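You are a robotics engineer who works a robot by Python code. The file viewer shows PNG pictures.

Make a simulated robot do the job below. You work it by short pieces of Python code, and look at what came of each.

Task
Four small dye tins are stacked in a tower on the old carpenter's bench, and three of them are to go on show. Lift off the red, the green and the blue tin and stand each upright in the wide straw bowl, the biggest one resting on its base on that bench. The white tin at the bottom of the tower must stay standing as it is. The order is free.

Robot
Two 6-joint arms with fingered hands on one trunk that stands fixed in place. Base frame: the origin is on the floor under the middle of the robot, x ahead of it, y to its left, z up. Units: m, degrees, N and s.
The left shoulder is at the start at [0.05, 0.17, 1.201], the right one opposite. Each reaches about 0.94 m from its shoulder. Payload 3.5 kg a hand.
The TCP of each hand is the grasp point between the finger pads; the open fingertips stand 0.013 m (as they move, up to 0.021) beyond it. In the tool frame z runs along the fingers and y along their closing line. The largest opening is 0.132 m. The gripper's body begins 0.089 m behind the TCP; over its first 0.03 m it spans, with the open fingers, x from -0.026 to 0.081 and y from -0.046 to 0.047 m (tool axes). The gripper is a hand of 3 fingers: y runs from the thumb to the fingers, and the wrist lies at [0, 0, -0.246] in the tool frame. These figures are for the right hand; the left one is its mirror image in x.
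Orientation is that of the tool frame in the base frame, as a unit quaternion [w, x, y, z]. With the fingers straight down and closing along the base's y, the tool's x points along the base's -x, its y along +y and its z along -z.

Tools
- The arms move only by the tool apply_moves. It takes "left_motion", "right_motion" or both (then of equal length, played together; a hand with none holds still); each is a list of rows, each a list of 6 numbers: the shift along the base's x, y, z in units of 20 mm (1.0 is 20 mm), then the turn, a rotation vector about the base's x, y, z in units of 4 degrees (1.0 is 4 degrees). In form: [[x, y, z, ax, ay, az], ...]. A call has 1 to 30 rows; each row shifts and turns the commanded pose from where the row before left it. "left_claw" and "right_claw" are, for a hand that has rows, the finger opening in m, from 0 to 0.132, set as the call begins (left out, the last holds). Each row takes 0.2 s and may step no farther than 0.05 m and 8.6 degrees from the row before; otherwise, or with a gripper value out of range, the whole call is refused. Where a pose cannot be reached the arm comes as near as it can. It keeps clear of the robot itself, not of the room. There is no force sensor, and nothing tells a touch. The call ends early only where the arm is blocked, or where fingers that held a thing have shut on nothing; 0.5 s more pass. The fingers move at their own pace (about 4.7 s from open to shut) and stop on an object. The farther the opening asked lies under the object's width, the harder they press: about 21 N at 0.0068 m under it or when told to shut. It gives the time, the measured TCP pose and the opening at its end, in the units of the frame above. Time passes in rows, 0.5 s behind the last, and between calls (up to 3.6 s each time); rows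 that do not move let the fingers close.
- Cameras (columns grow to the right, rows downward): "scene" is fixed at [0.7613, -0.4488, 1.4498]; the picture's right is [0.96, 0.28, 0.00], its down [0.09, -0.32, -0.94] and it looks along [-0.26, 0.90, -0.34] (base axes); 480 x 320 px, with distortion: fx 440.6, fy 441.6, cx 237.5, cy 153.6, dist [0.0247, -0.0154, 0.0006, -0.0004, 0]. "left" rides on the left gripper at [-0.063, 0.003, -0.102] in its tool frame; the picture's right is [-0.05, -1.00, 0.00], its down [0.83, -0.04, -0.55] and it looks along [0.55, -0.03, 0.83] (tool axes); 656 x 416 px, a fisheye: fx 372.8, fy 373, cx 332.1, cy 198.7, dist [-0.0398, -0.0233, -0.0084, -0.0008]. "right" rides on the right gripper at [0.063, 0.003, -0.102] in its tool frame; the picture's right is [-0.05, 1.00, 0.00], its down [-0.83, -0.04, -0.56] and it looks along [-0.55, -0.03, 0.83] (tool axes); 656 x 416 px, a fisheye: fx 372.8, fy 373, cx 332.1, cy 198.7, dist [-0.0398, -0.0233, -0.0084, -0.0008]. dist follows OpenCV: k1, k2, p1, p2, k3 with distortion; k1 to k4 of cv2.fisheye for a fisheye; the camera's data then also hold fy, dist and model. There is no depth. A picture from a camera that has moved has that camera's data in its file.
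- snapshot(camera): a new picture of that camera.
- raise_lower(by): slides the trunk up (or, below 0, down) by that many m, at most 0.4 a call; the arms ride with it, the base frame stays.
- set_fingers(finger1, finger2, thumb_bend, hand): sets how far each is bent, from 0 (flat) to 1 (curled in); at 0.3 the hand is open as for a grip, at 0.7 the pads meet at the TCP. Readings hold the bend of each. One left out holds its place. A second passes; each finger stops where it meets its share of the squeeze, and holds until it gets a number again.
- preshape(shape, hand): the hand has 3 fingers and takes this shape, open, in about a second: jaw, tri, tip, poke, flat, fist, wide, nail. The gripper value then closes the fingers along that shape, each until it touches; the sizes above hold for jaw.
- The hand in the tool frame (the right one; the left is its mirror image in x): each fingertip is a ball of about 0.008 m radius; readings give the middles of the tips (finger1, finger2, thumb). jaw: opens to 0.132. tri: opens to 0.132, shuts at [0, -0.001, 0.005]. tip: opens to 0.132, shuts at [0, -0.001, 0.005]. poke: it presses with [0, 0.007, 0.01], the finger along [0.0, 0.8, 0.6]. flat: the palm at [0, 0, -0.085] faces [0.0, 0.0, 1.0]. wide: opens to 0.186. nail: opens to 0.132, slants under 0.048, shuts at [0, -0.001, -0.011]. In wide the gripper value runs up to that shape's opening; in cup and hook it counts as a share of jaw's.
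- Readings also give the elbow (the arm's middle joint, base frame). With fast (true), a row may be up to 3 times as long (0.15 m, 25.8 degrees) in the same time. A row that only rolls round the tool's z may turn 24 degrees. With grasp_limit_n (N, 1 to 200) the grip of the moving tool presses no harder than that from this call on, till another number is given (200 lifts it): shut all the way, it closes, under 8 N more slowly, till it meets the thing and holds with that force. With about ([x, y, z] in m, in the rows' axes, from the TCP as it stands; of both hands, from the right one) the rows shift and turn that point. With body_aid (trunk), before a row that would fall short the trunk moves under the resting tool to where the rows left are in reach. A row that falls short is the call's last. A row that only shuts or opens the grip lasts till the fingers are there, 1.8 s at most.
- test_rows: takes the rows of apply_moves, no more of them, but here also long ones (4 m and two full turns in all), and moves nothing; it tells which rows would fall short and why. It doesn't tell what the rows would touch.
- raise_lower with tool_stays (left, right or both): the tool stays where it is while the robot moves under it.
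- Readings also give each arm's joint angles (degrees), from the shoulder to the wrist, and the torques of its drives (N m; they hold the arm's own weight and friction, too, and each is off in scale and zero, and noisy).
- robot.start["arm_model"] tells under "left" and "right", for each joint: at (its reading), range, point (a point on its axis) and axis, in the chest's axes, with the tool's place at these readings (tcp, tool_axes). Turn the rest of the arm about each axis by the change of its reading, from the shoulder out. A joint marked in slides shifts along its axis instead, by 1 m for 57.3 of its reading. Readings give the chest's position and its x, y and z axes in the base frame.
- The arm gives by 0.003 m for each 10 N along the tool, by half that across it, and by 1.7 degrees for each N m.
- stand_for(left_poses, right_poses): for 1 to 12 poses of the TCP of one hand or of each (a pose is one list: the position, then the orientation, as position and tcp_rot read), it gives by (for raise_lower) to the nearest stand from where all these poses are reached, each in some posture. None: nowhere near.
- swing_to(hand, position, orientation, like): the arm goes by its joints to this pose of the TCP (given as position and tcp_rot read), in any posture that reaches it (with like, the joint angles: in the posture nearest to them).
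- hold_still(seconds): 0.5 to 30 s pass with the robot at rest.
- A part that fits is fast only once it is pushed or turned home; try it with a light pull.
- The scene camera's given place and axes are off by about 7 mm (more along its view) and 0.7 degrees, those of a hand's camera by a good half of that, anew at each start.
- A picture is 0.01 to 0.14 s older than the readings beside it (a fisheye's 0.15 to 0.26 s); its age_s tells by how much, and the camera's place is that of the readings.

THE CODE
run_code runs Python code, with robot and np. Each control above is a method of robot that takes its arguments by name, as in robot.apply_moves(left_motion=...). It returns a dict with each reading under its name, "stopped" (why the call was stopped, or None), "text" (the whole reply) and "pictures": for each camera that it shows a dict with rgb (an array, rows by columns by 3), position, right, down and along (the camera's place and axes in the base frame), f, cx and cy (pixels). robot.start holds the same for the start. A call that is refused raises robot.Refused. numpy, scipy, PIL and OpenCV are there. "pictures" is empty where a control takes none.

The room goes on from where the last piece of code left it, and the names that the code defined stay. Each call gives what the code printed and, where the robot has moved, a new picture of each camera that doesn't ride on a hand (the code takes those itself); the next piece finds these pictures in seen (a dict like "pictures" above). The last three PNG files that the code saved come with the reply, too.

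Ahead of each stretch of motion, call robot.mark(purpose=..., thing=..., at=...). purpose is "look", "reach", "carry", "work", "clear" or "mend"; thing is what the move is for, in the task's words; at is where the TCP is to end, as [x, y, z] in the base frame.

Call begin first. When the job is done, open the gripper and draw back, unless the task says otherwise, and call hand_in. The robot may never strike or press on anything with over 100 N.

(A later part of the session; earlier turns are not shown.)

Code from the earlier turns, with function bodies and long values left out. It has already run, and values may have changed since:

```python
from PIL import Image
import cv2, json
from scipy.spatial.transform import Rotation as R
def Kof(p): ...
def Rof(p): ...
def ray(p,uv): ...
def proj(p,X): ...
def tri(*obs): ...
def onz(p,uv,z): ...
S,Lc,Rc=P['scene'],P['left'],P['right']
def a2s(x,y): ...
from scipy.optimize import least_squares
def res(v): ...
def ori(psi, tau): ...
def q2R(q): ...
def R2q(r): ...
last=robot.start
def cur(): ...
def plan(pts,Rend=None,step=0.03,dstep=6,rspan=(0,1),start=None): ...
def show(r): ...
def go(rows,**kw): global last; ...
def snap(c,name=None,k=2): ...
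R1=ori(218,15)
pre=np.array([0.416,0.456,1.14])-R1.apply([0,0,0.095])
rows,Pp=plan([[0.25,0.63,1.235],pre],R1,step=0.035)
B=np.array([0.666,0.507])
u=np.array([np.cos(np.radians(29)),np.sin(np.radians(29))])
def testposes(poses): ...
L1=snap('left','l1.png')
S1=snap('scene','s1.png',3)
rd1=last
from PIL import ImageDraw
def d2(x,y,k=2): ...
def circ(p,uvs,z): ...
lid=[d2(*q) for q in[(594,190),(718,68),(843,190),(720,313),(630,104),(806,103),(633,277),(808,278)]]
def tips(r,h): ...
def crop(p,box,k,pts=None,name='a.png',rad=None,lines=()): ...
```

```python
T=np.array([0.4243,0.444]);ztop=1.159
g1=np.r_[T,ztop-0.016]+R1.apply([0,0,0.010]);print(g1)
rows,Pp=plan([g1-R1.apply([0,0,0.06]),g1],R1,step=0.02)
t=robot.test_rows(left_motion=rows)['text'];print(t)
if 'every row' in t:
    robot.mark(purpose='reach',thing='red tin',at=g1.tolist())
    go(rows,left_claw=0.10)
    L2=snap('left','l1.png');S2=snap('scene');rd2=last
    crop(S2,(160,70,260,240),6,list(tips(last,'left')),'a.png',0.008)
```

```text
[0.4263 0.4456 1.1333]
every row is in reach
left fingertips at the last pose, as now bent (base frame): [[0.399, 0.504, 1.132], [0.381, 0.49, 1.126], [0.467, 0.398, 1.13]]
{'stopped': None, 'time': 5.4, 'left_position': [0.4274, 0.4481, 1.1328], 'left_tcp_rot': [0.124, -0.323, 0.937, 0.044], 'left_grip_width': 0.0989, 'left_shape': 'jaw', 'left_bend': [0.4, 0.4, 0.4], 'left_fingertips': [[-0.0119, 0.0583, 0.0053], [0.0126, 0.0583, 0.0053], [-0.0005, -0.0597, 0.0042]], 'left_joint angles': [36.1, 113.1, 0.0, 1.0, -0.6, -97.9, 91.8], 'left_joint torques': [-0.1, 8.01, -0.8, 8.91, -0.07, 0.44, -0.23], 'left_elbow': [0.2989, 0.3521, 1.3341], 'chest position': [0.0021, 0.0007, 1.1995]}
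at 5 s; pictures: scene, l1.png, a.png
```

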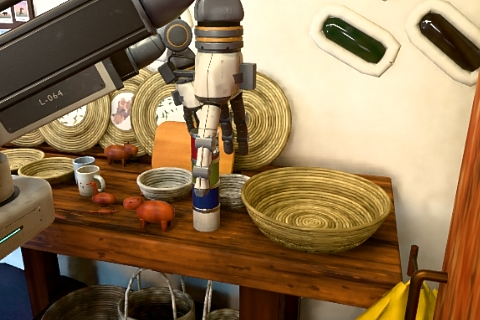

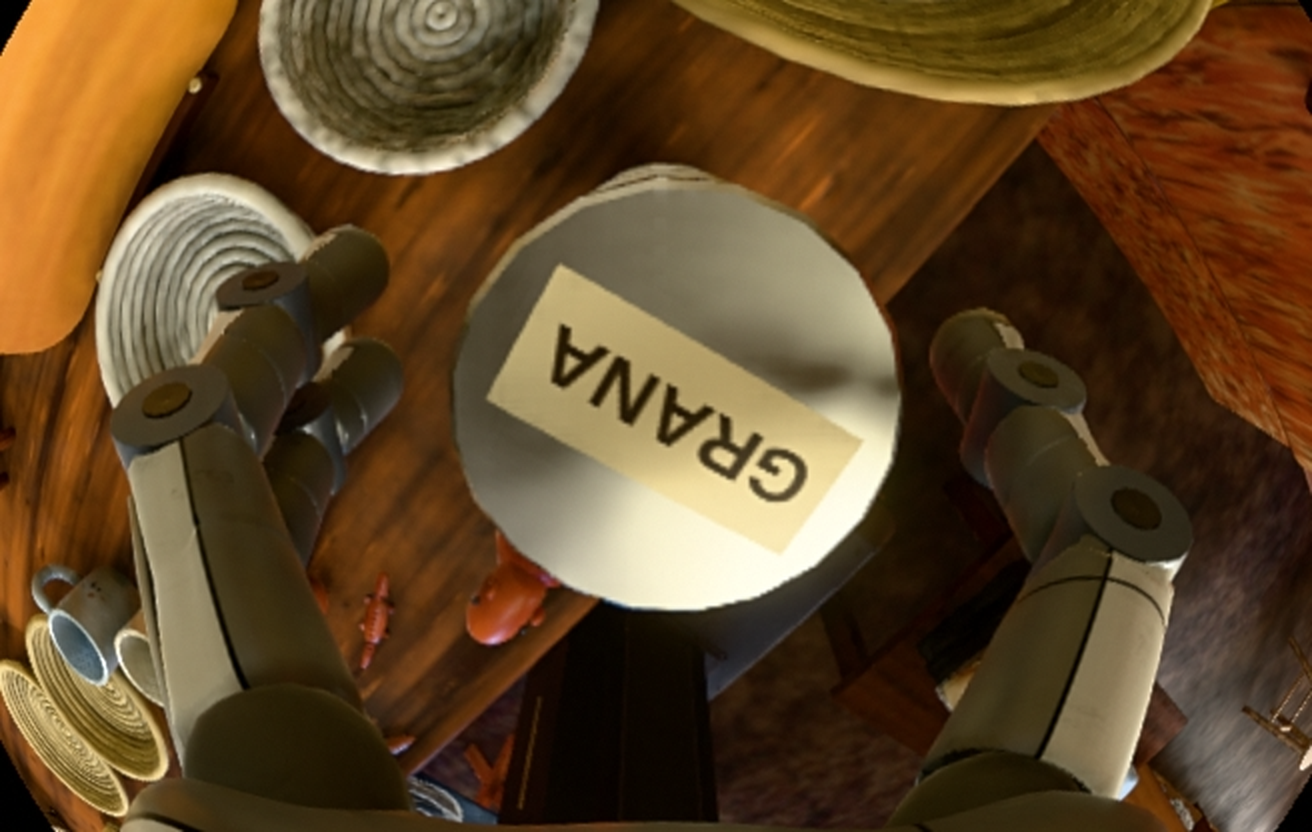

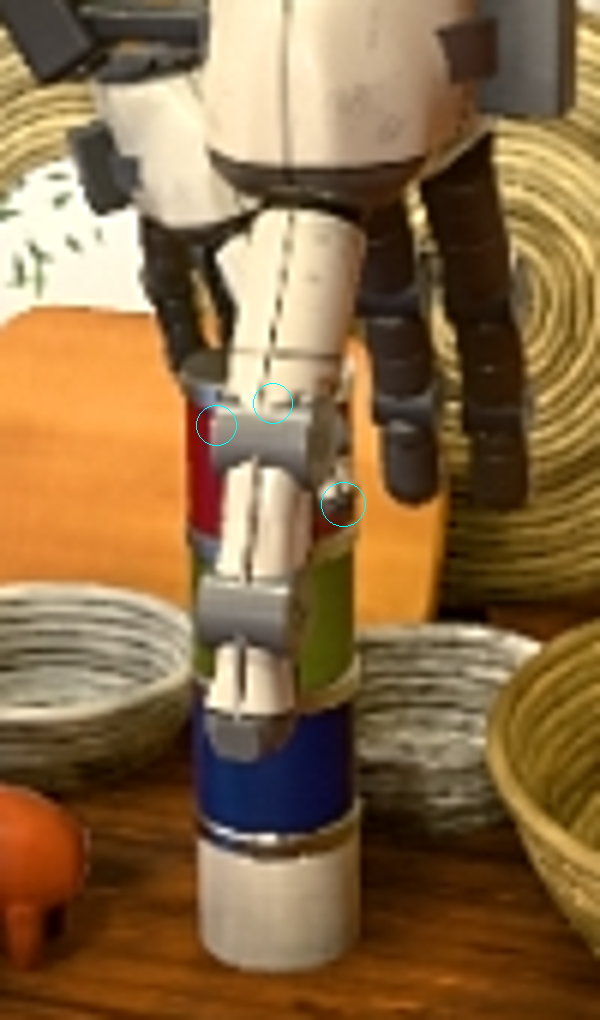

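```python
c1=[(662,107),(823,207),(780,276),(616,177)];c2=[(559,263),(864,440),(781,554),(486,397)]
X=[tri((L1,d2(*a)),(L2,d2(*b))) for a,b in zip(c1,c2)];print(X)
lid2=[d2(*q) for q in[(453,390),(470,310),(520,243),(680,190),(790,217),(860,278),(901,400),(860,520),(780,582),(670,611),(560,585),(480,510)]]
for z in(1.15,1.152,1.155,1.16):
    a=onz(L1,[d2(*q) for q in c1],z);b=onz(L2,[d2(*q) for q in c2],z)
    print(z,circ(L1,lid,z),circ(L2,lid2,z),np.linalg.norm(a[0]-a[2])+np.linalg.norm(a[1]-a[3]),np.linalg.norm(b[0]-b[2])+np.linalg.norm(b[1]-b[3]),a.mean(0),b.mean(0))
# hand camera offset from fingertips
tp=[d2(348,267),d2(364,377),d2(973,352)]
def rr(v):
    p=dict(L2);p['position']=L2['position']+R1.apply(v);return np.r_[(proj(p,tips(rd2,'left'))-np.array(tp)).ravel(),v*300]
s=least_squares(rr,[0,0,0.]);print(s.x,R1.apply(s.x),s.fun);camoff=s.x
acc=np.mean([robot.snapshot(camera='scene')['pictures']['scene']['rgb'].astype(float) for i in range(4)],0).astype(np.uint8);Sa=dict(S);Sa['rgb']=acc
def ring(c,r,z): t=np.linspace(0,2*np.pi,90);return np.c_[c[0]+r*np.cos(t),c[1]+r*np.sin(t),0*t+z]
rings=[ring([0.6666,0.5071],r,0.936) for r in(0.03,0.06,0.09,0.12)]
crop(Sa,(235,160,400,260),9,name='a.png',lines=rings);crop(Rc,(540,10,656,250),5,name='b.png',lines=rings);crop(Sa,(235,160,400,260),9,name='c.png')
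```

```text
[(array([0.4327, 0.4717, 1.1448]), [0.0009640364898059143, 0.0009640364898059198]), (array([0.4417, 0.4194, 1.142 ]), [0.00010125559440719043, 0.00010125559440728311]), (array([0.4189, 0.4156, 1.1428]), [0.00028160341672907855, 0.00028160341672913824]), (array([0.4102, 0.4681, 1.1449]), [0.0005629791966471463, 0.000562979196647129])]
1.15 (array([0.4258, 0.4443]), np.float64(0.0331), np.float64(0.0003)) (array([0.4269, 0.4463]), np.float64(0.0323), np.float64(0.0007)) 0.11052909889326289 0.10885044321313189 [0.4258 0.444  1.15  ] [0.4273 0.4461 1.15  ]
1.152 (array([0.4258, 0.4444]), np.float64(0.0328), np.float64(0.0002)) (array([0.4274, 0.4468]), np.float64(0.0316), np.float64(0.0006)) 0.10940412078747908 0.10661761360875993 [0.4258 0.4442 1.152 ] [0.4278 0.4467 1.152 ]
1.155 (array([0.4257, 0.4447]), np.float64(0.0323), np.float64(0.0002)) (array([0.4282, 0.4476]), np.float64(0.0306), np.float64(0.0006)) 0.10771665362880323 0.10326836920220193 [0.4257 0.4445 1.155 ] [0.4286 0.4475 1.155 ]
1.16 (array([0.4256, 0.4452]), np.float64(0.0314), np.float64(0.0002)) (array([0.4295, 0.4489]), np.float64(0.0289), np.float64(0.0006)) 0.10490420836434362 0.09768629519127214 [0.4256 0.445  1.16  ] [0.4299 0.4488 1.16  ]
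[-0.0007 -0.0006 -0.0101] [-0.0011 -0.0017  0.0099] [-0.7043 -0.5743  0.4944  1.1345  0.2549 -0.3818 -0.2109 -0.1807 -3.0191]
at 5 s; pictures: a.png, b.png, c.png
```

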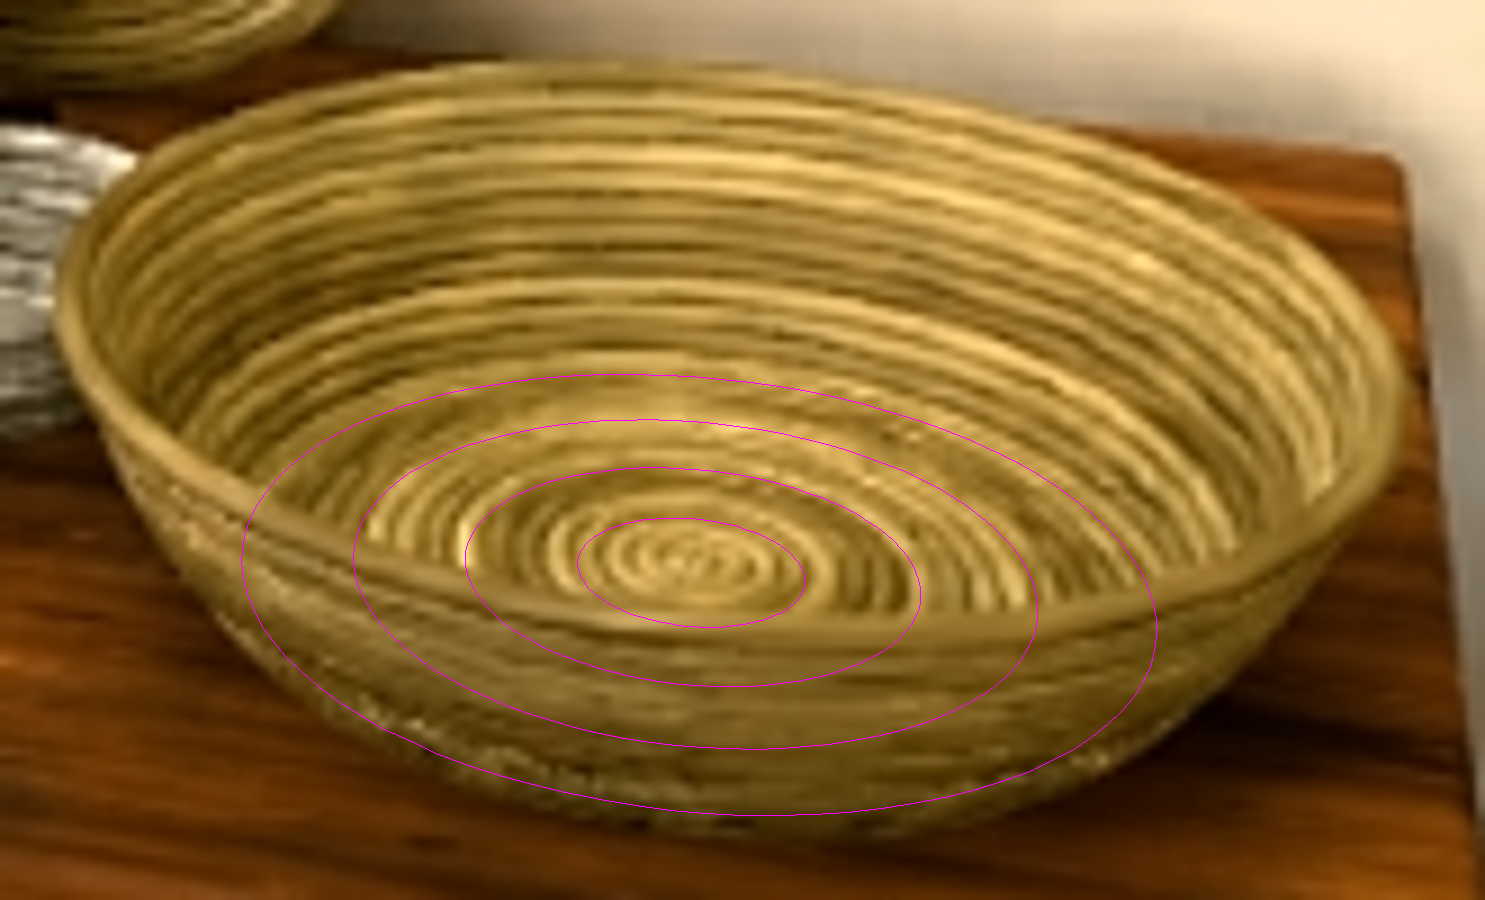

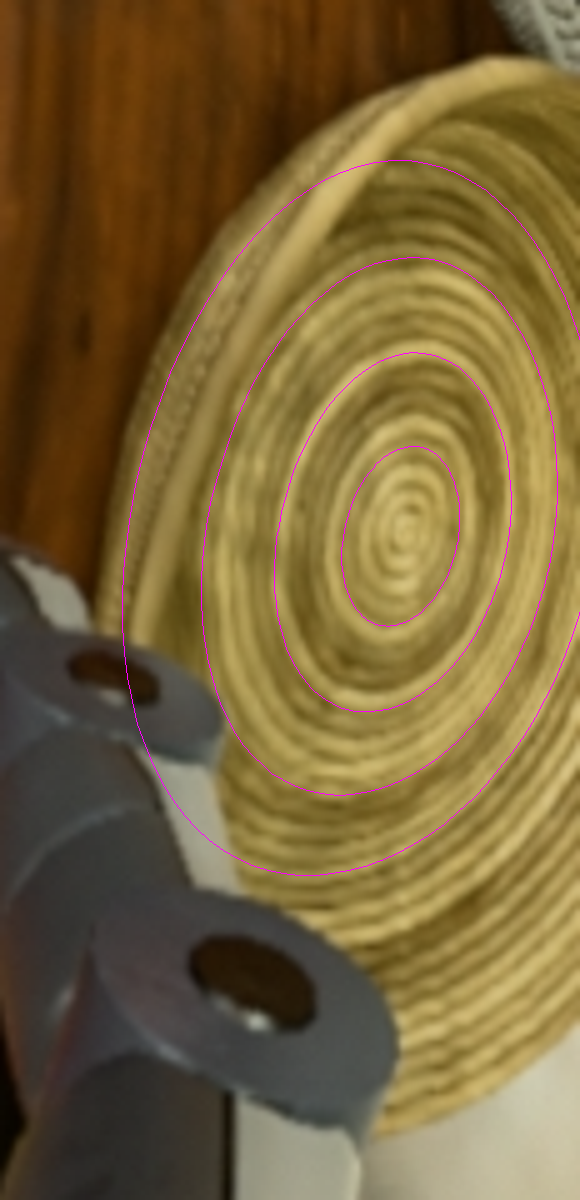

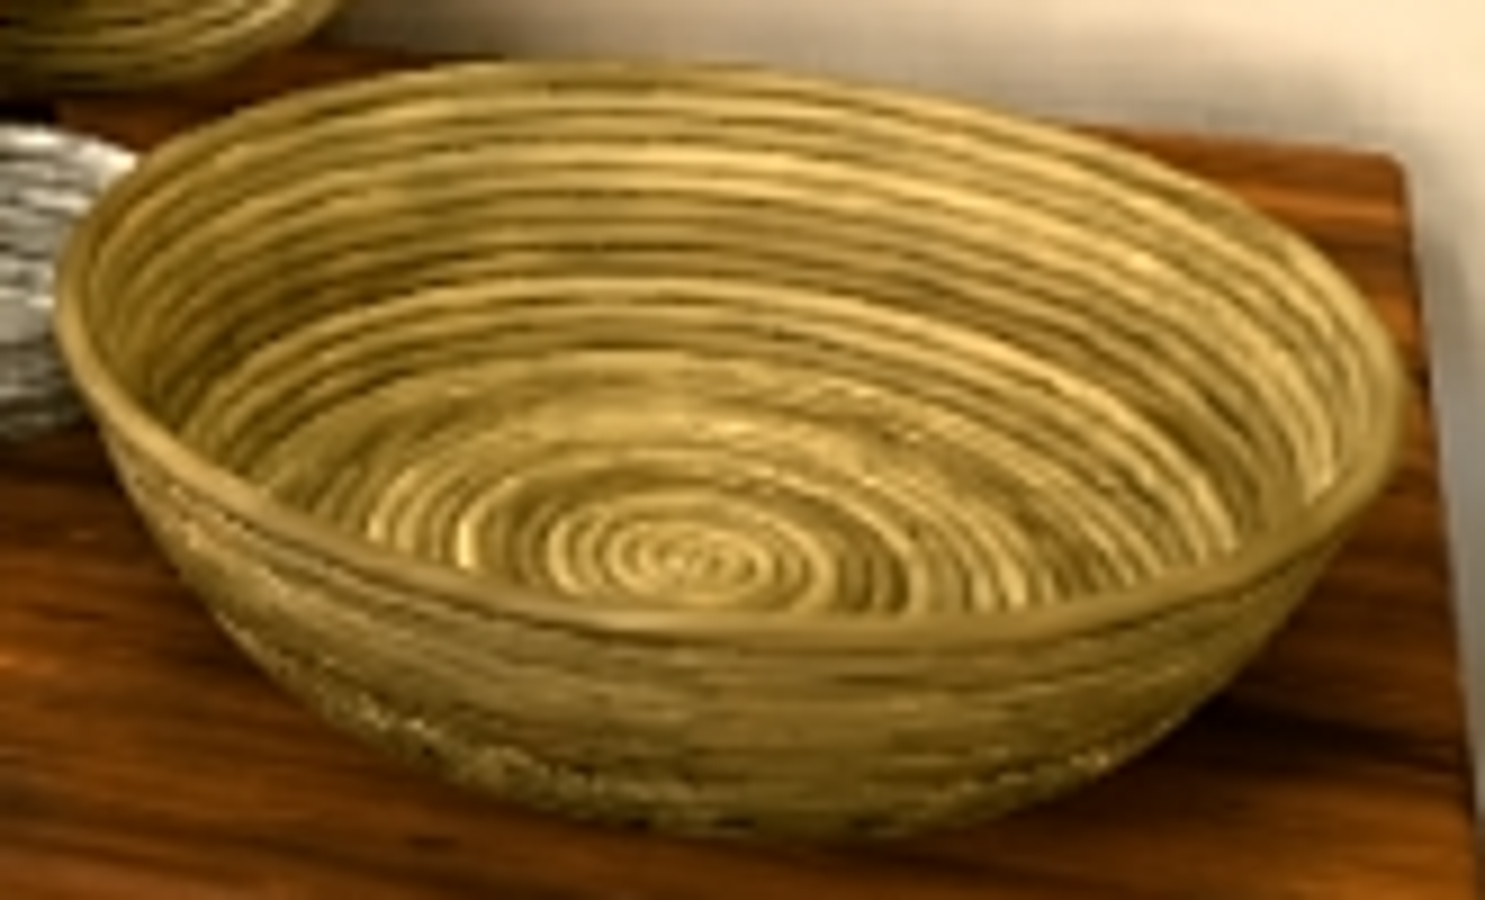

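```python
cmd=[g1+(pre-np.array(rd1['left_position'])), R1*q2R(rd1['left_tcp_rot']).inv()*R1]
def cur(): return cmd[0].copy(),cmd[1]
def go(rows,**kw):
    global last
    last=robot.apply_moves(left_motion=rows,**kw);show(last)
    if last['stopped']: cmd[0]=np.array(last['left_position']);cmd[1]=q2R(last['left_tcp_rot']);print(last['text'])
    else:
        for r in rows: cmd[0]=cmd[0]+np.array(r[:3])*.02;cmd[1]=R.from_rotvec(np.radians(np.array(r[3:])*4))*cmd[1]
    print('cmd',cmd[0]);return last
def snapL(name=None):
    p=dict(snap('left',name));p['position']=p['position']+q2R(last['left_tcp_rot']).apply(camoff);return p
g1=np.array([0.4256,0.4447,1.131])
robot.mark(purpose='reach',thing='red tin',at=g1.tolist())
rows,_=plan([g1],R1)
go(rows+[[0]*6]*5,left_claw=0.0,grasp_limit_n=15)
L3=snapL('l1.png');S3=snap('scene');rd3=last
crop(S3,(160,70,260,240),6,name='a.png')
```

```text
{'stopped': None, 'time': 7.2, 'left_position': [0.4249, 0.4431, 1.1326], 'left_tcp_rot': [0.124, -0.323, 0.937, 0.044], 'left_grip_width': 0.0591, 'left_shape': 'jaw', 'left_bend': [0.54, 0.54, 0.5], 'left_fingertips': [[-0.0122, 0.0338, 0.0054], [0.0121, 0.0337, 0.0051], [0.0006, -0.0423, 0.0043]], 'left_joint angles': [35.8, 113.2, 0.0, 0.8, -0.7, -98.0, 92.0], 'left_joint torques': [-0.49, 7.88, -0.76, 9.1, -0.01, 0.33, -0.17], 'left_elbow': [0.2992, 0.348, 1.3313], 'chest position': [0.002, 0.0007, 1.1995]}
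cmd [0.4256 0.4447 1.131 ]
at 7 s; pictures: scene, l1.png, a.png
```

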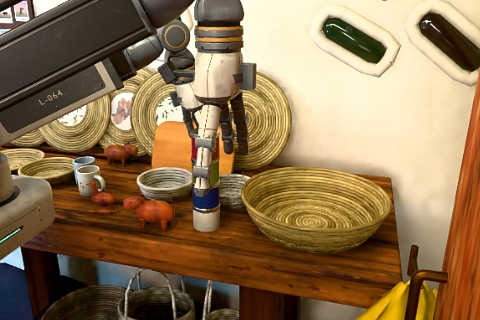

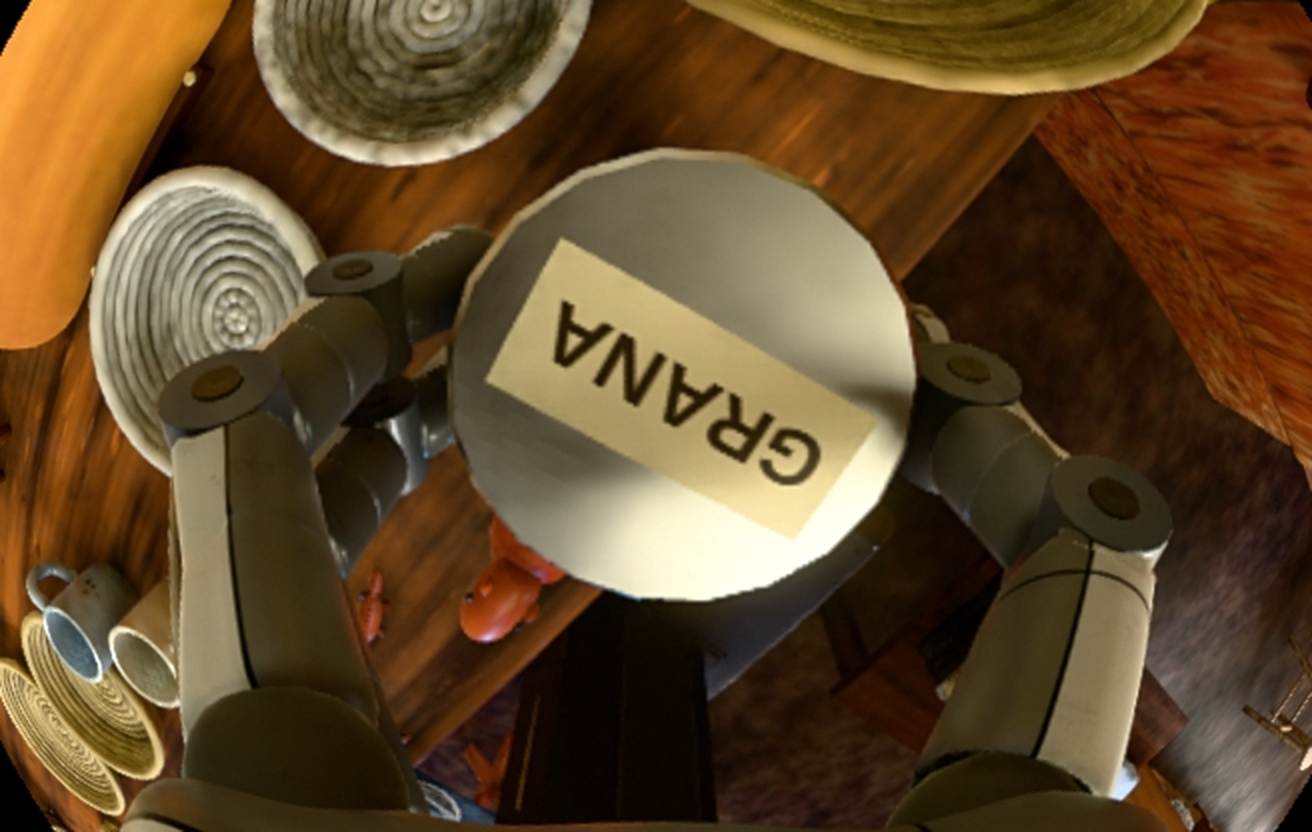

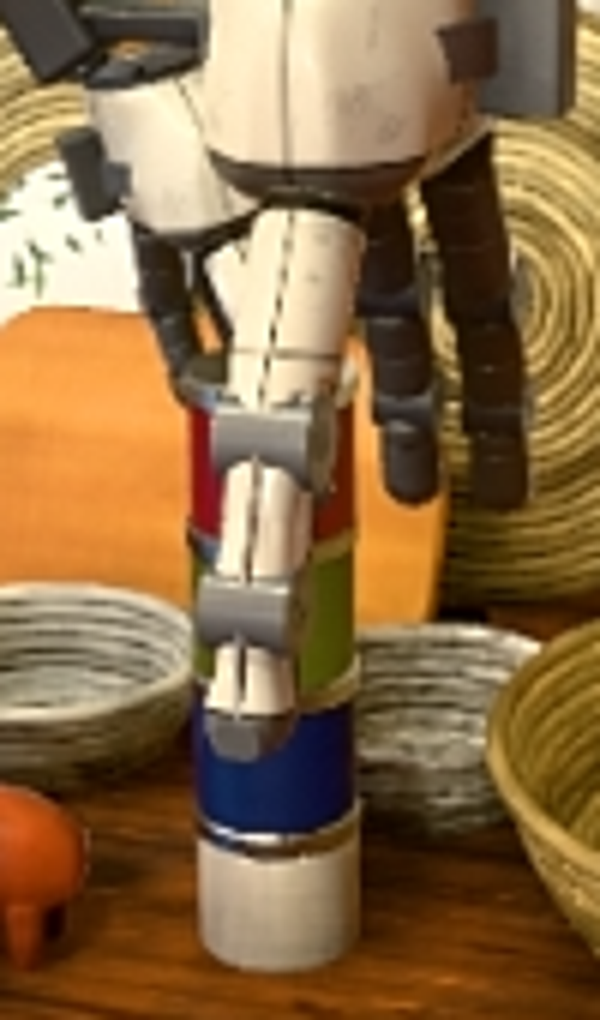

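```python
way=np.r_[B-0.07*u,1.11]
rows,Pp=plan([g1+[0,0,0.04],np.r_[g1[:2]*0.5+way[:2]*0.5,1.175],way],ori(210,15),step=0.028);print(Pp)
rows,Pp=plan([g1+[0,0,0.012],g1+[0,0,0.045],np.r_[g1[:2]*0.35+way[:2]*0.65,1.17],way],ori(210,15),step=0.028,rspan=(0.15,1));print(Pp)
t=robot.test_rows(left_motion=rows)['text'];print(t)
if 'every row' in t:
    robot.mark(purpose='carry',thing='red tin',at=[*(B+0.048*u),0.97])
    go(rows)
    L4=snapL('l1.png');S4=snap('scene');rd4=last
    crop(S4,(170,60,400,260),6,list(tips(last,'left')),'a.png',0.008)
```

```text
[[0.4256 0.4447 1.131 ]
 [0.4264 0.4448 1.1409]
 [0.4343 0.4461 1.1589]
 [0.4554 0.4494 1.171 ]
 [0.4799 0.4533 1.1727]
 [0.5039 0.4571 1.1673]
 [0.5267 0.4607 1.1581]
 [0.5486 0.4642 1.1467]
 [0.5698 0.4675 1.1339]
 [0.5875 0.4703 1.1222]
 [0.599  0.4722 1.1141]
 [0.6048 0.4731 1.11  ]]
[[0.4256 0.4447 1.131 ]
 [0.4256 0.4447 1.1415]
 [0.4261 0.4448 1.1624]
 [0.4488 0.4484 1.1726]
 [0.4747 0.4525 1.1734]
 [0.5005 0.4565 1.171 ]
 [0.5253 0.4605 1.1638]
 [0.5488 0.4642 1.1527]
 [0.5706 0.4677 1.1387]
 [0.5882 0.4704 1.1249]
 [0.5993 0.4722 1.1151]
 [0.6048 0.4731 1.11  ]]
every row is in reach
left fingertips at the last pose, as now bent (base frame): [[0.599, 0.508, 1.109], [0.579, 0.497, 1.103], [0.627, 0.437, 1.107]]
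{'stopped': None, 'time': 10.2, 'left_position': [0.6042, 0.4723, 1.1119], 'left_tcp_rot': [0.126, -0.257, 0.958, 0.033], 'left_grip_width': 0.0559, 'left_shape': 'jaw', 'left_bend': [0.55, 0.55, 0.51], 'left_fingertips': [[-0.0117, 0.0326, 0.0051], [0.0121, 0.0337, 0.0051], [0.0004, -0.0407, 0.004]], 'left_joint angles': [28.4, 104.9, 0.0, 9.5, -0.5, -89.8, 91.7], 'left_joint torques': [-0.19, 11.03, -0.48, 6.27, -0.07, 0.42, -0.17], 'left_elbow': [0.4639, 0.3931, 1.3255], 'chest position': [0.0023, 0.0008, 1.1994]}
cmd [0.6048 0.4731 1.11  ]
at 10 s; pictures: scene, l1.png, a.png
```

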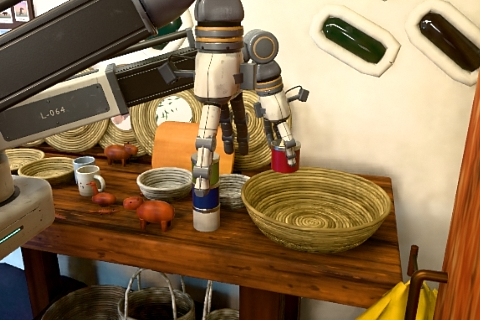

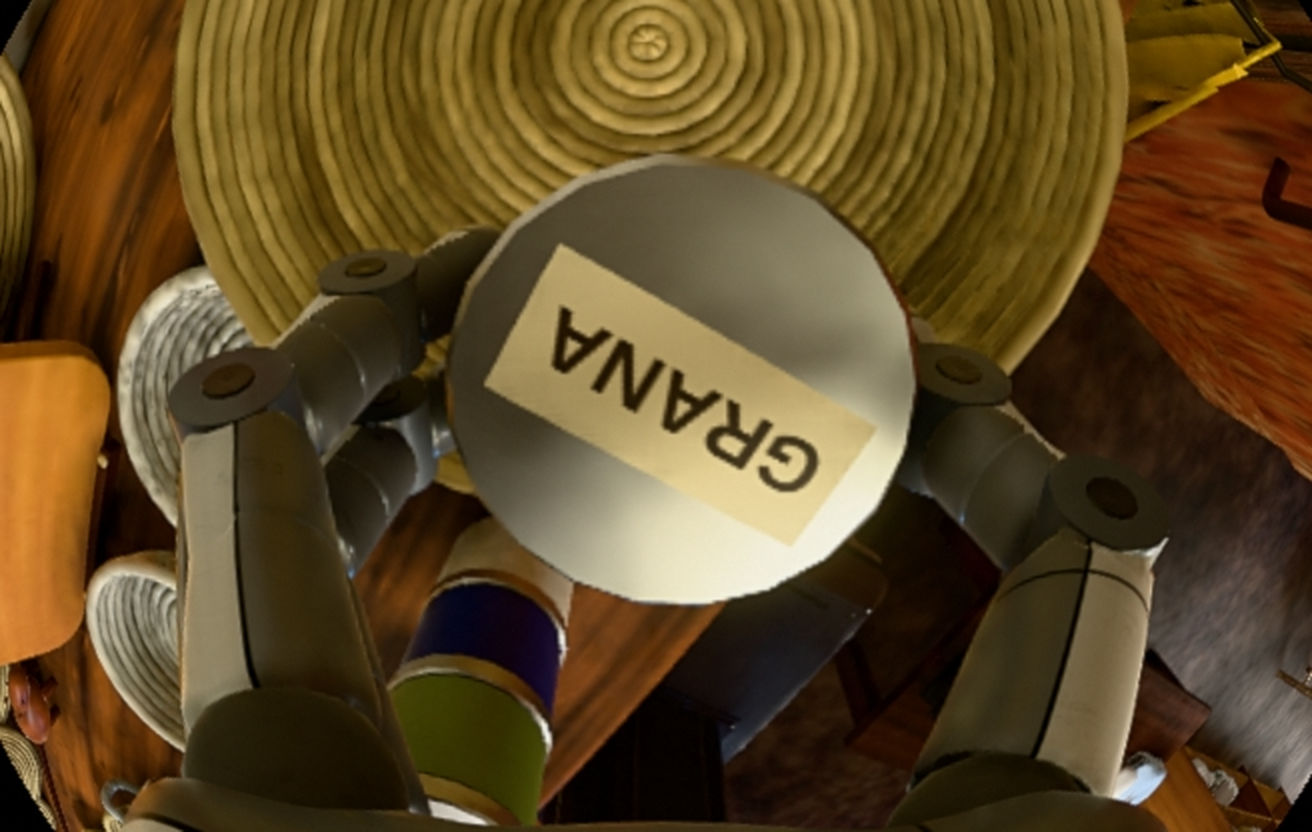

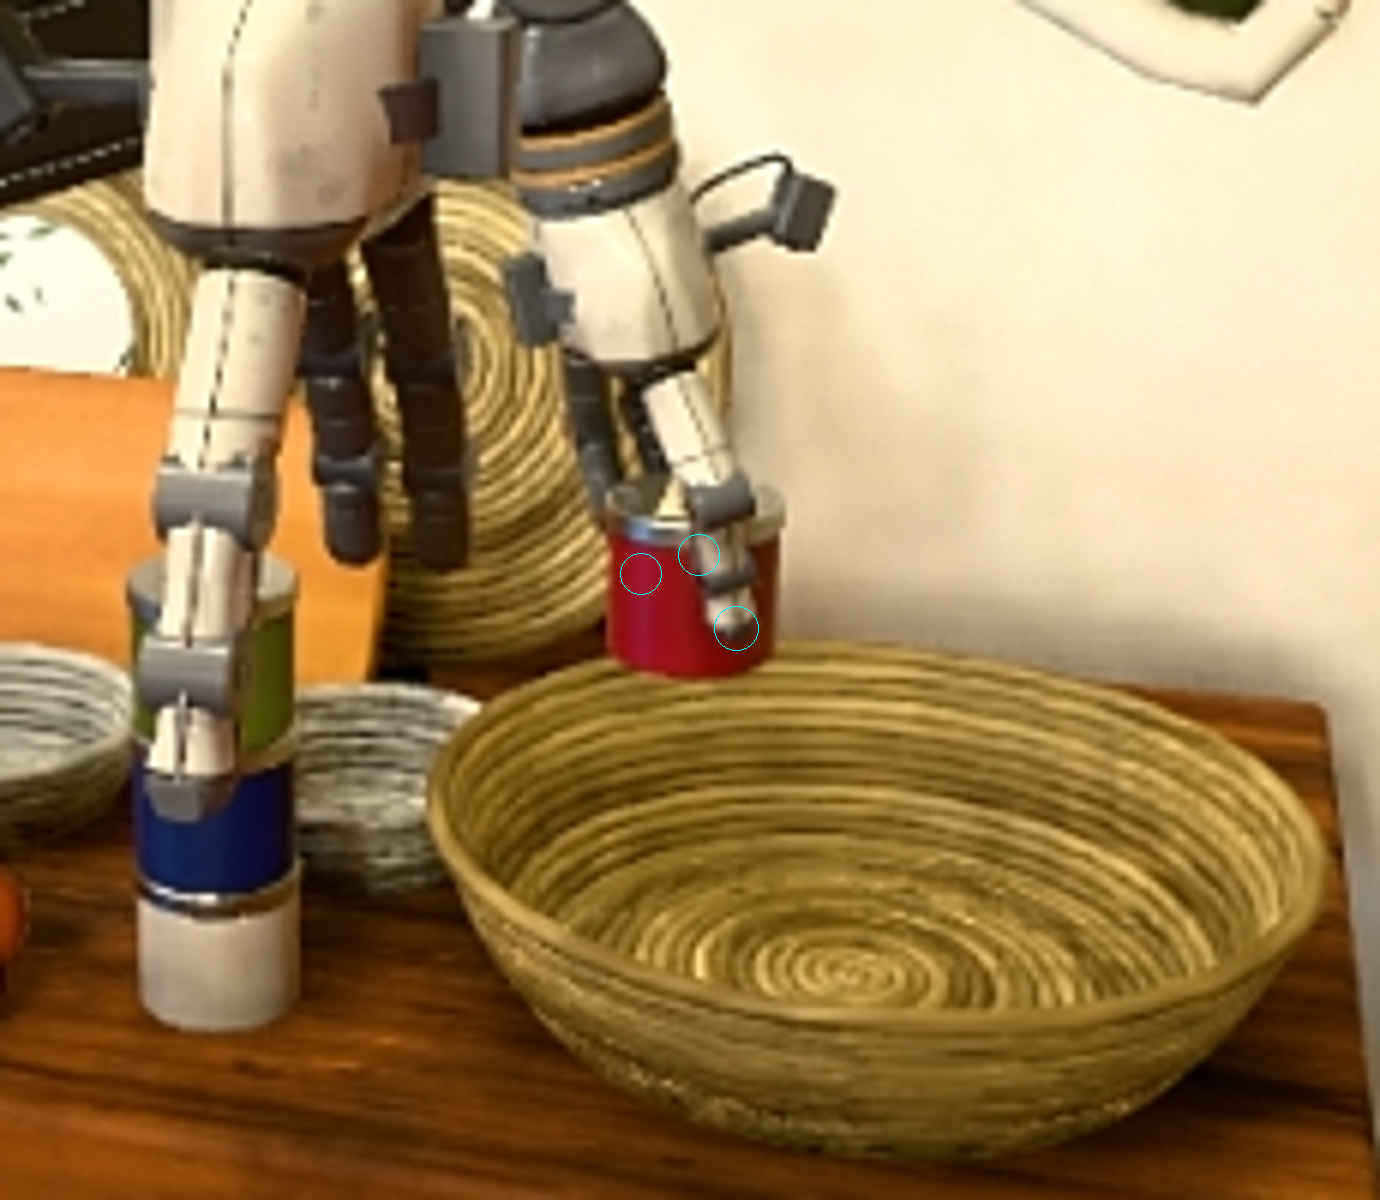

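```python
def cs(x,y,box=(170,60),k=6): return ((x+.5)/k-.5+box[0],(y+.5)/k-.5+box[1])
Bc,e=tri((L4,d2(647,42)),(S4,cs(853,974)));print(Bc,e)
print(tri((L4,d2(647,42)),(Rc,cs(403,533,(540,10),5))))
def zat(p,uv,c):
    d=ray(p,uv); t=(np.array(c)-p['position'][:2])@d[:2]/(d[:2]@d[:2]); return (p['position']+t*d)
tc=np.array(last['left_position'])+q2R(last['left_tcp_rot']).apply([0,-0.003,0.005])
h=tc[:2]-S['position'][:2];h/=np.linalg.norm(h)
print('tin centre',tc,'edges',zat(S4,cs(608,590),tc[:2]),zat(S4,cs(777,598),tc[:2]))
print('bottom',zat(S4,cs(692,680),tc[:2]-h*0.031),'top',zat(S4,cs(697,498),tc[:2]))
h=T-S['position'][:2];h/=np.linalg.norm(h)
print('tower base',zat(S4,cs(220,1031),T-h*0.031),'green top',zat(S4,cs(212,577),T),'white top',zat(S4,cs(218,896),T-h*.031))
# rectified views of the floor
def rect(p,c,z,half=0.13,n=520):
    g=np.linspace(-half,half,n);xx,yy=np.meshgrid(g+c[0],c[1]-g);uv=proj(p,np.c_[xx.ravel(),yy.ravel(),np.full(n*n,z)]).astype(np.float32).reshape(n,n,2)
    im=cv2.remap(p['rgb'],uv[...,0],uv[...,1],cv2.INTER_CUBIC)
    for r in(0.06,0.09):cv2.circle(im,(n//2,n//2),int(r/half*n/2),(255,0,255),1)
    return im
Image.fromarray(np.hstack([rect(p,Bc,Bc[2]) for p in(L4,Sa,Rc)])).save('a.png')
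```

```text
[0.6675 0.5188 0.9331] [0.0012913092454384307, 0.001291309245438257]
(array([0.67  , 0.52  , 0.9231]), [9.650260383172519e-05, 9.650260383155016e-05])
tin centre [0.6068 0.4703 1.1071] edges [0.5724 0.4632 1.1083] [0.6341 0.4741 1.1076]
bottom [0.6094 0.4393 1.0856] top [0.6035 0.4698 1.1452]
tower base [0.4318 0.4137 0.9266] green top [0.4221 0.4432 1.1051] white top [0.4323 0.4139 0.9854]
at 10 s; pictures: a.png
```

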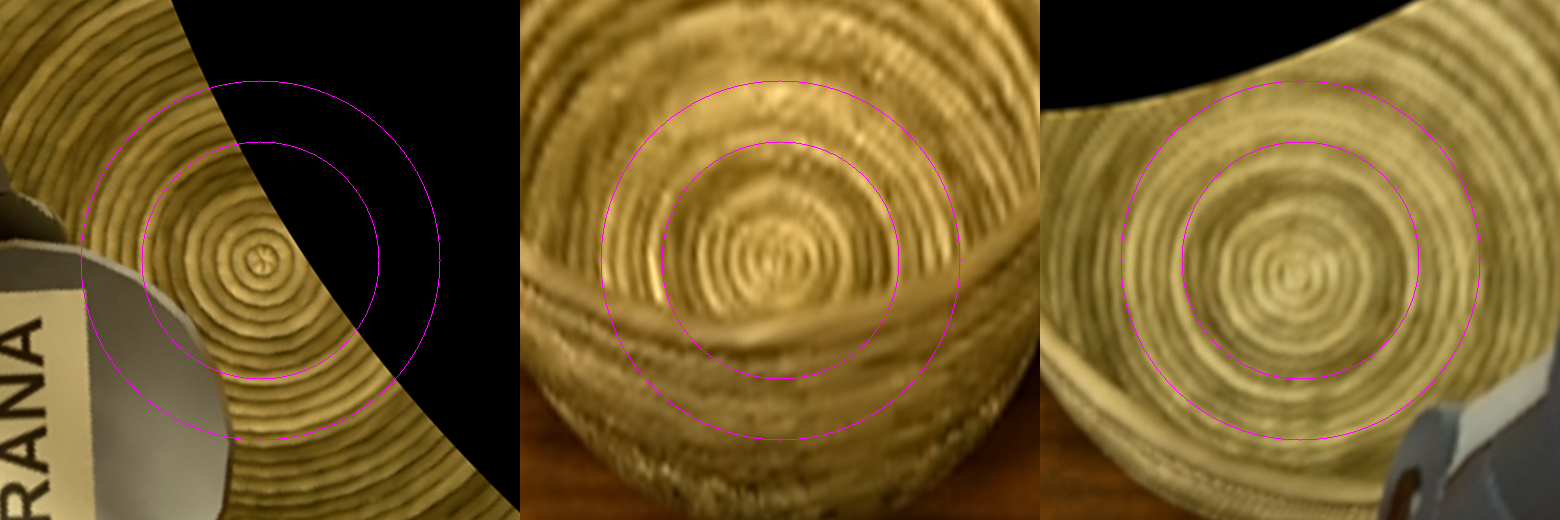

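```python
B=np.array([0.668,0.519])
p1=np.r_[B+0.047*u-[0.0026,-0.002],0.962]
rows,Pp=plan([p1+[-0.004,-0.002,0.085],p1+[0,0,0.008]],ori(210,15),step=0.028)
rows[-1][2]-=0.0;rows+=[[0,0,-0.25,0,0,0],[0,0,-0.15,0,0,0]];print(Pp)
t=robot.test_rows(left_motion=rows)['text'];print(t)
if 'every row' in t:
    robot.mark(purpose='carry',thing='red tin',at=p1.tolist())
    go(rows)
    L5=snapL('l1.png');S5=snap('scene');rd5=last
    crop(S5,(170,60,400,260),6,name='a.png')
```

```text
[[0.6048 0.4731 1.11  ]
 [0.6119 0.4781 1.1053]
 [0.6259 0.4879 1.0954]
 [0.6428 0.4998 1.082 ]
 [0.6589 0.511  1.0671]
 [0.6738 0.5214 1.0504]
 [0.6869 0.5306 1.0317]
 [0.6975 0.5378 1.0106]
 [0.7037 0.542  0.9908]
 [0.7059 0.5435 0.977 ]
 [0.7065 0.5438 0.97  ]]
every row is in reach
left fingertips at the last pose, as now bent (base frame): [[0.701, 0.578, 0.961], [0.68, 0.567, 0.955], [0.727, 0.509, 0.959]]
{'stopped': None, 'time': 13.0, 'left_position': [0.7052, 0.5432, 0.9612], 'left_tcp_rot': [0.127, -0.257, 0.958, 0.033], 'left_grip_width': 0.0559, 'left_shape': 'jaw', 'left_bend': [0.55, 0.55, 0.51], 'left_fingertips': [[-0.0117, 0.0326, 0.0051], [0.0121, 0.0337, 0.0051], [0.0004, -0.0407, 0.004]], 'left_joint angles': [29.6, 90.1, 0.0, 15.4, -0.2, -75.0, 90.5], 'left_joint torques': [-0.2, 13.24, -0.71, 1.63, 0.0, 0.41, -0.24], 'left_elbow': [0.5641, 0.4608, 1.2016], 'chest position': [0.0026, 0.0006, 1.1991]}
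cmd [0.7065 0.5438 0.962 ]
at 13 s; pictures: scene, l1.png, a.png
```

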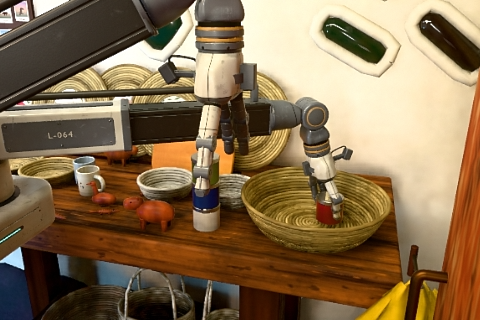

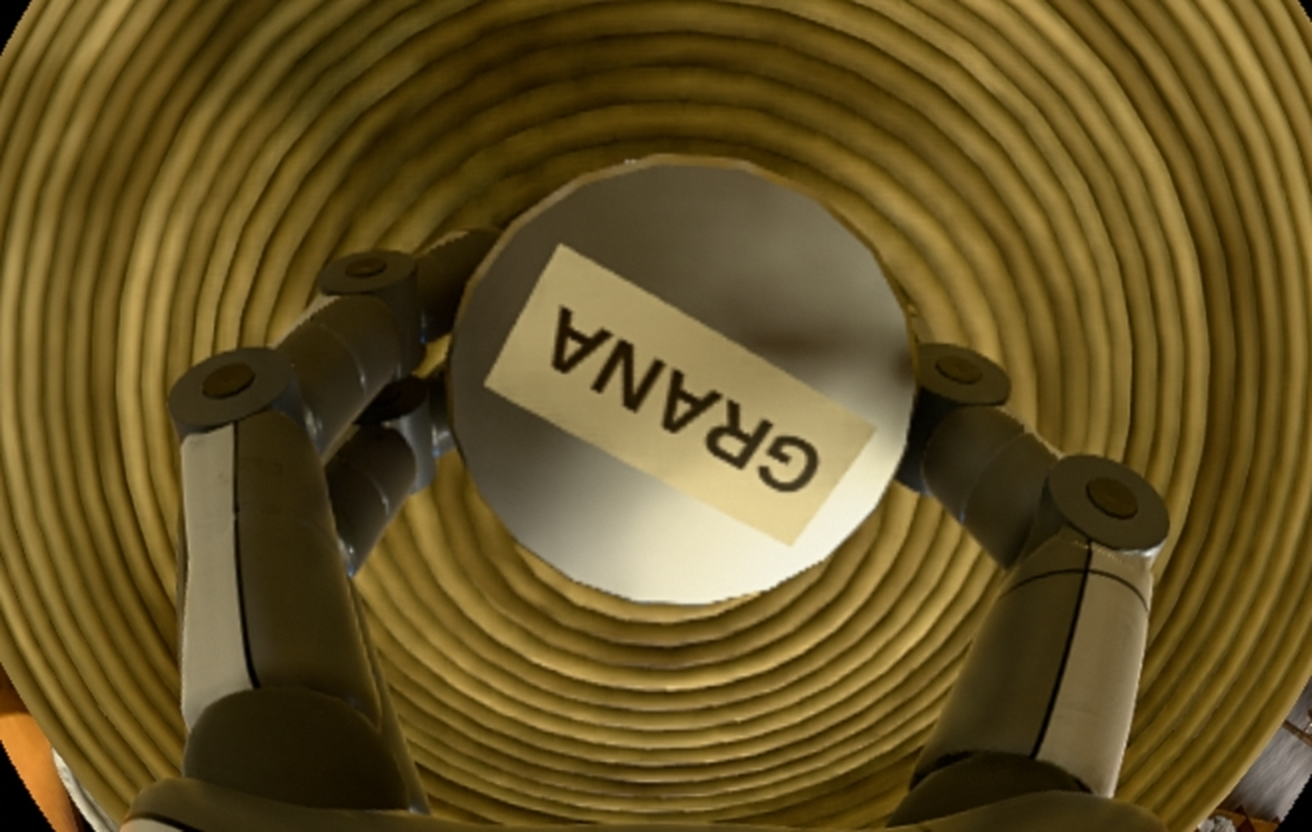

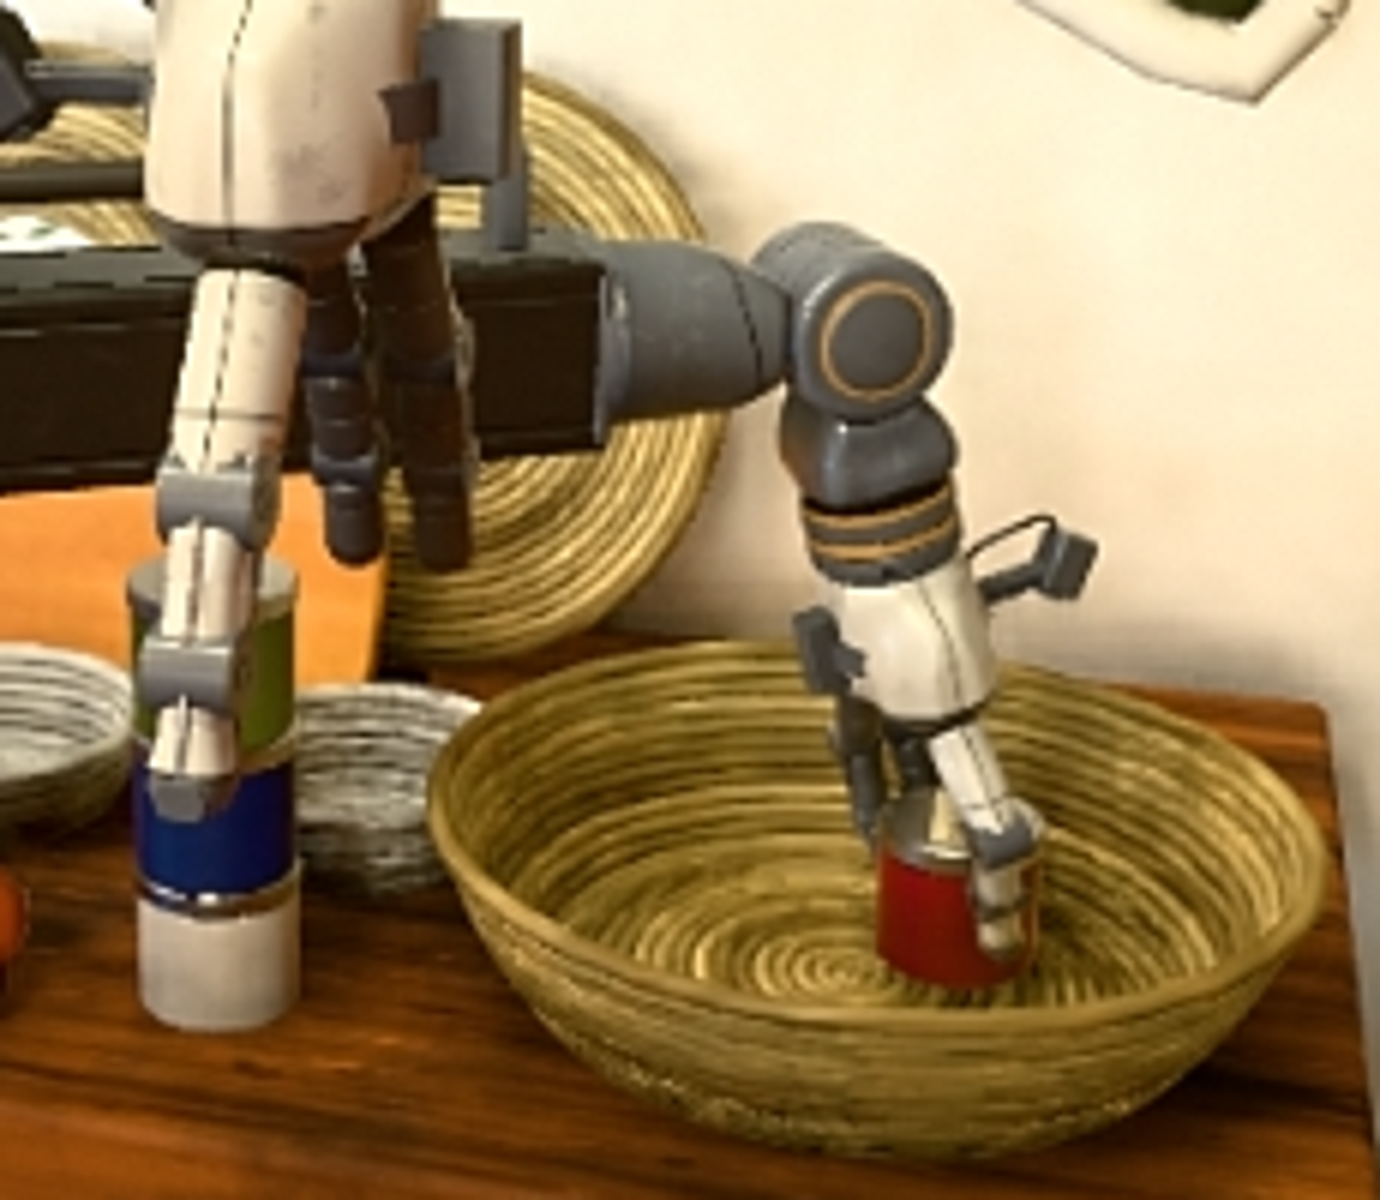

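```python
from scipy.ndimage import map_coordinates,gaussian_filter
def hp(p):
    g=np.log(p['rgb'].astype(float).mean(2)+10);return gaussian_filter(g,0.7)-gaussian_filter(g,5)
h4,h5=hp(L4),hp(L5)
m=np.zeros((416,656),np.uint8);cv2.fillPoly(m,[np.array([(420,510),(470,520),(560,600),(700,620),(830,570),(900,510),(1000,580),(950,730),(900,790),(440,790),(370,600)])//2],1)
vv,uu=np.nonzero(m);uv=np.c_[uu,vv]
for r0,r1 in((0,0.05),(0.05,0.075),(0.075,0.1)):
    out=[]
    for z in np.arange(0.912,0.95,0.002):
        X=onz(L5,uv,z);q=proj(L4,X);rr_=np.linalg.norm(X[:,:2]-B,axis=1)
        ok=(rr_>r0)&(rr_<r1)&(np.linalg.norm(q-[341,190],axis=1)>122)&(q[:,1]<(np.where(q[:,0]<330,108,145)))&(q[:,1]>1)
        if ok.sum()>100: out.append((round(z,3),round(np.corrcoef(h5[vv[ok],uu[ok]],map_coordinates(h4,q[ok].T[::-1],order=1))[0,1],2)))
    print(r0,r1,[(float(a),float(b)) for a,b in out])
tc=np.array(last['left_position'])+q2R(last['left_tcp_rot']).apply([0,-0.003,0.005]);h=tc[:2]-S['position'][:2];h/=np.linalg.norm(h)
print('bottom',zat(S5,cs(955,991),tc[:2]-h*0.031))
```

```text
0 0.05 [(0.912, -0.31), (0.914, 0.42), (0.916, 0.28), (0.918, -0.46), (0.92, -0.75), (0.922, -0.58), (0.924, 0.17), (0.926, 0.87), (0.928, 0.57), (0.93, -0.24), (0.932, -0.66), (0.934, -0.47), (0.936, 0.23), (0.938, 0.48), (0.94, 0.08), (0.942, -0.29), (0.944, -0.22), (0.946, 0.13), (0.948, 0.13)]
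0.05 0.075 [(0.912, 0.17), (0.914, 0.03), (0.916, -0.26), (0.918, -0.48), (0.92, -0.44), (0.922, -0.06), (0.924, 0.51), (0.926, 0.86), (0.928, 0.63), (0.93, 0.03), (0.932, -0.44), (0.934, -0.52), (0.936, -0.19), (0.938, 0.22), (0.94, 0.23), (0.942, -0.08), (0.944, -0.21), (0.946, -0.01), (0.948, 0.12)]
0.075 0.1 [(0.912, 0.5), (0.914, 0.23), (0.916, -0.25), (0.918, -0.64), (0.92, -0.65), (0.922, -0.16), (0.924, 0.56), (0.926, 0.89), (0.928, 0.44), (0.93, -0.35), (0.932, -0.77), (0.934, -0.44), (0.936, 0.29), (0.938, 0.52), (0.94, 0.08), (0.942, -0.28), (0.944, -0.11), (0.946, 0.18), (0.948, -0.01)]
bottom [0.7075 0.5102 0.9361]
at 13 s; pictures: none, as the robot has not moved
```

```python
robot.mark(purpose='carry',thing='red tin',at=(p1-[0,0,0.0035]).tolist())
go([[0,0,-0.1,0,0,0],[0,0,-0.075,0,0,0]])
L6=snapL('l1.png')
```

```text
{'stopped': None, 'time': 13.5, 'left_position': [0.7069, 0.5429, 0.9602], 'left_tcp_rot': [0.126, -0.257, 0.958, 0.033], 'left_grip_width': 0.0558, 'left_shape': 'jaw', 'left_bend': [0.55, 0.55, 0.51], 'left_fingertips': [[-0.0117, 0.0326, 0.0051], [0.0118, 0.0337, 0.0053], [0.0004, -0.0407, 0.004]], 'left_joint angles': [29.6, 89.9, 0.0, 15.4, -0.2, -74.8, 90.6], 'left_joint torques': [-0.22, 13.14, -0.59, 1.66, -0.08, 0.39, -0.17], 'left_elbow': [0.5616, 0.4607, 1.1994], 'chest position': [0.0026, 0.0006, 1.1992]}
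cmd [0.7065 0.5438 0.9585]
at 14 s; pictures: scene, l1.png
```

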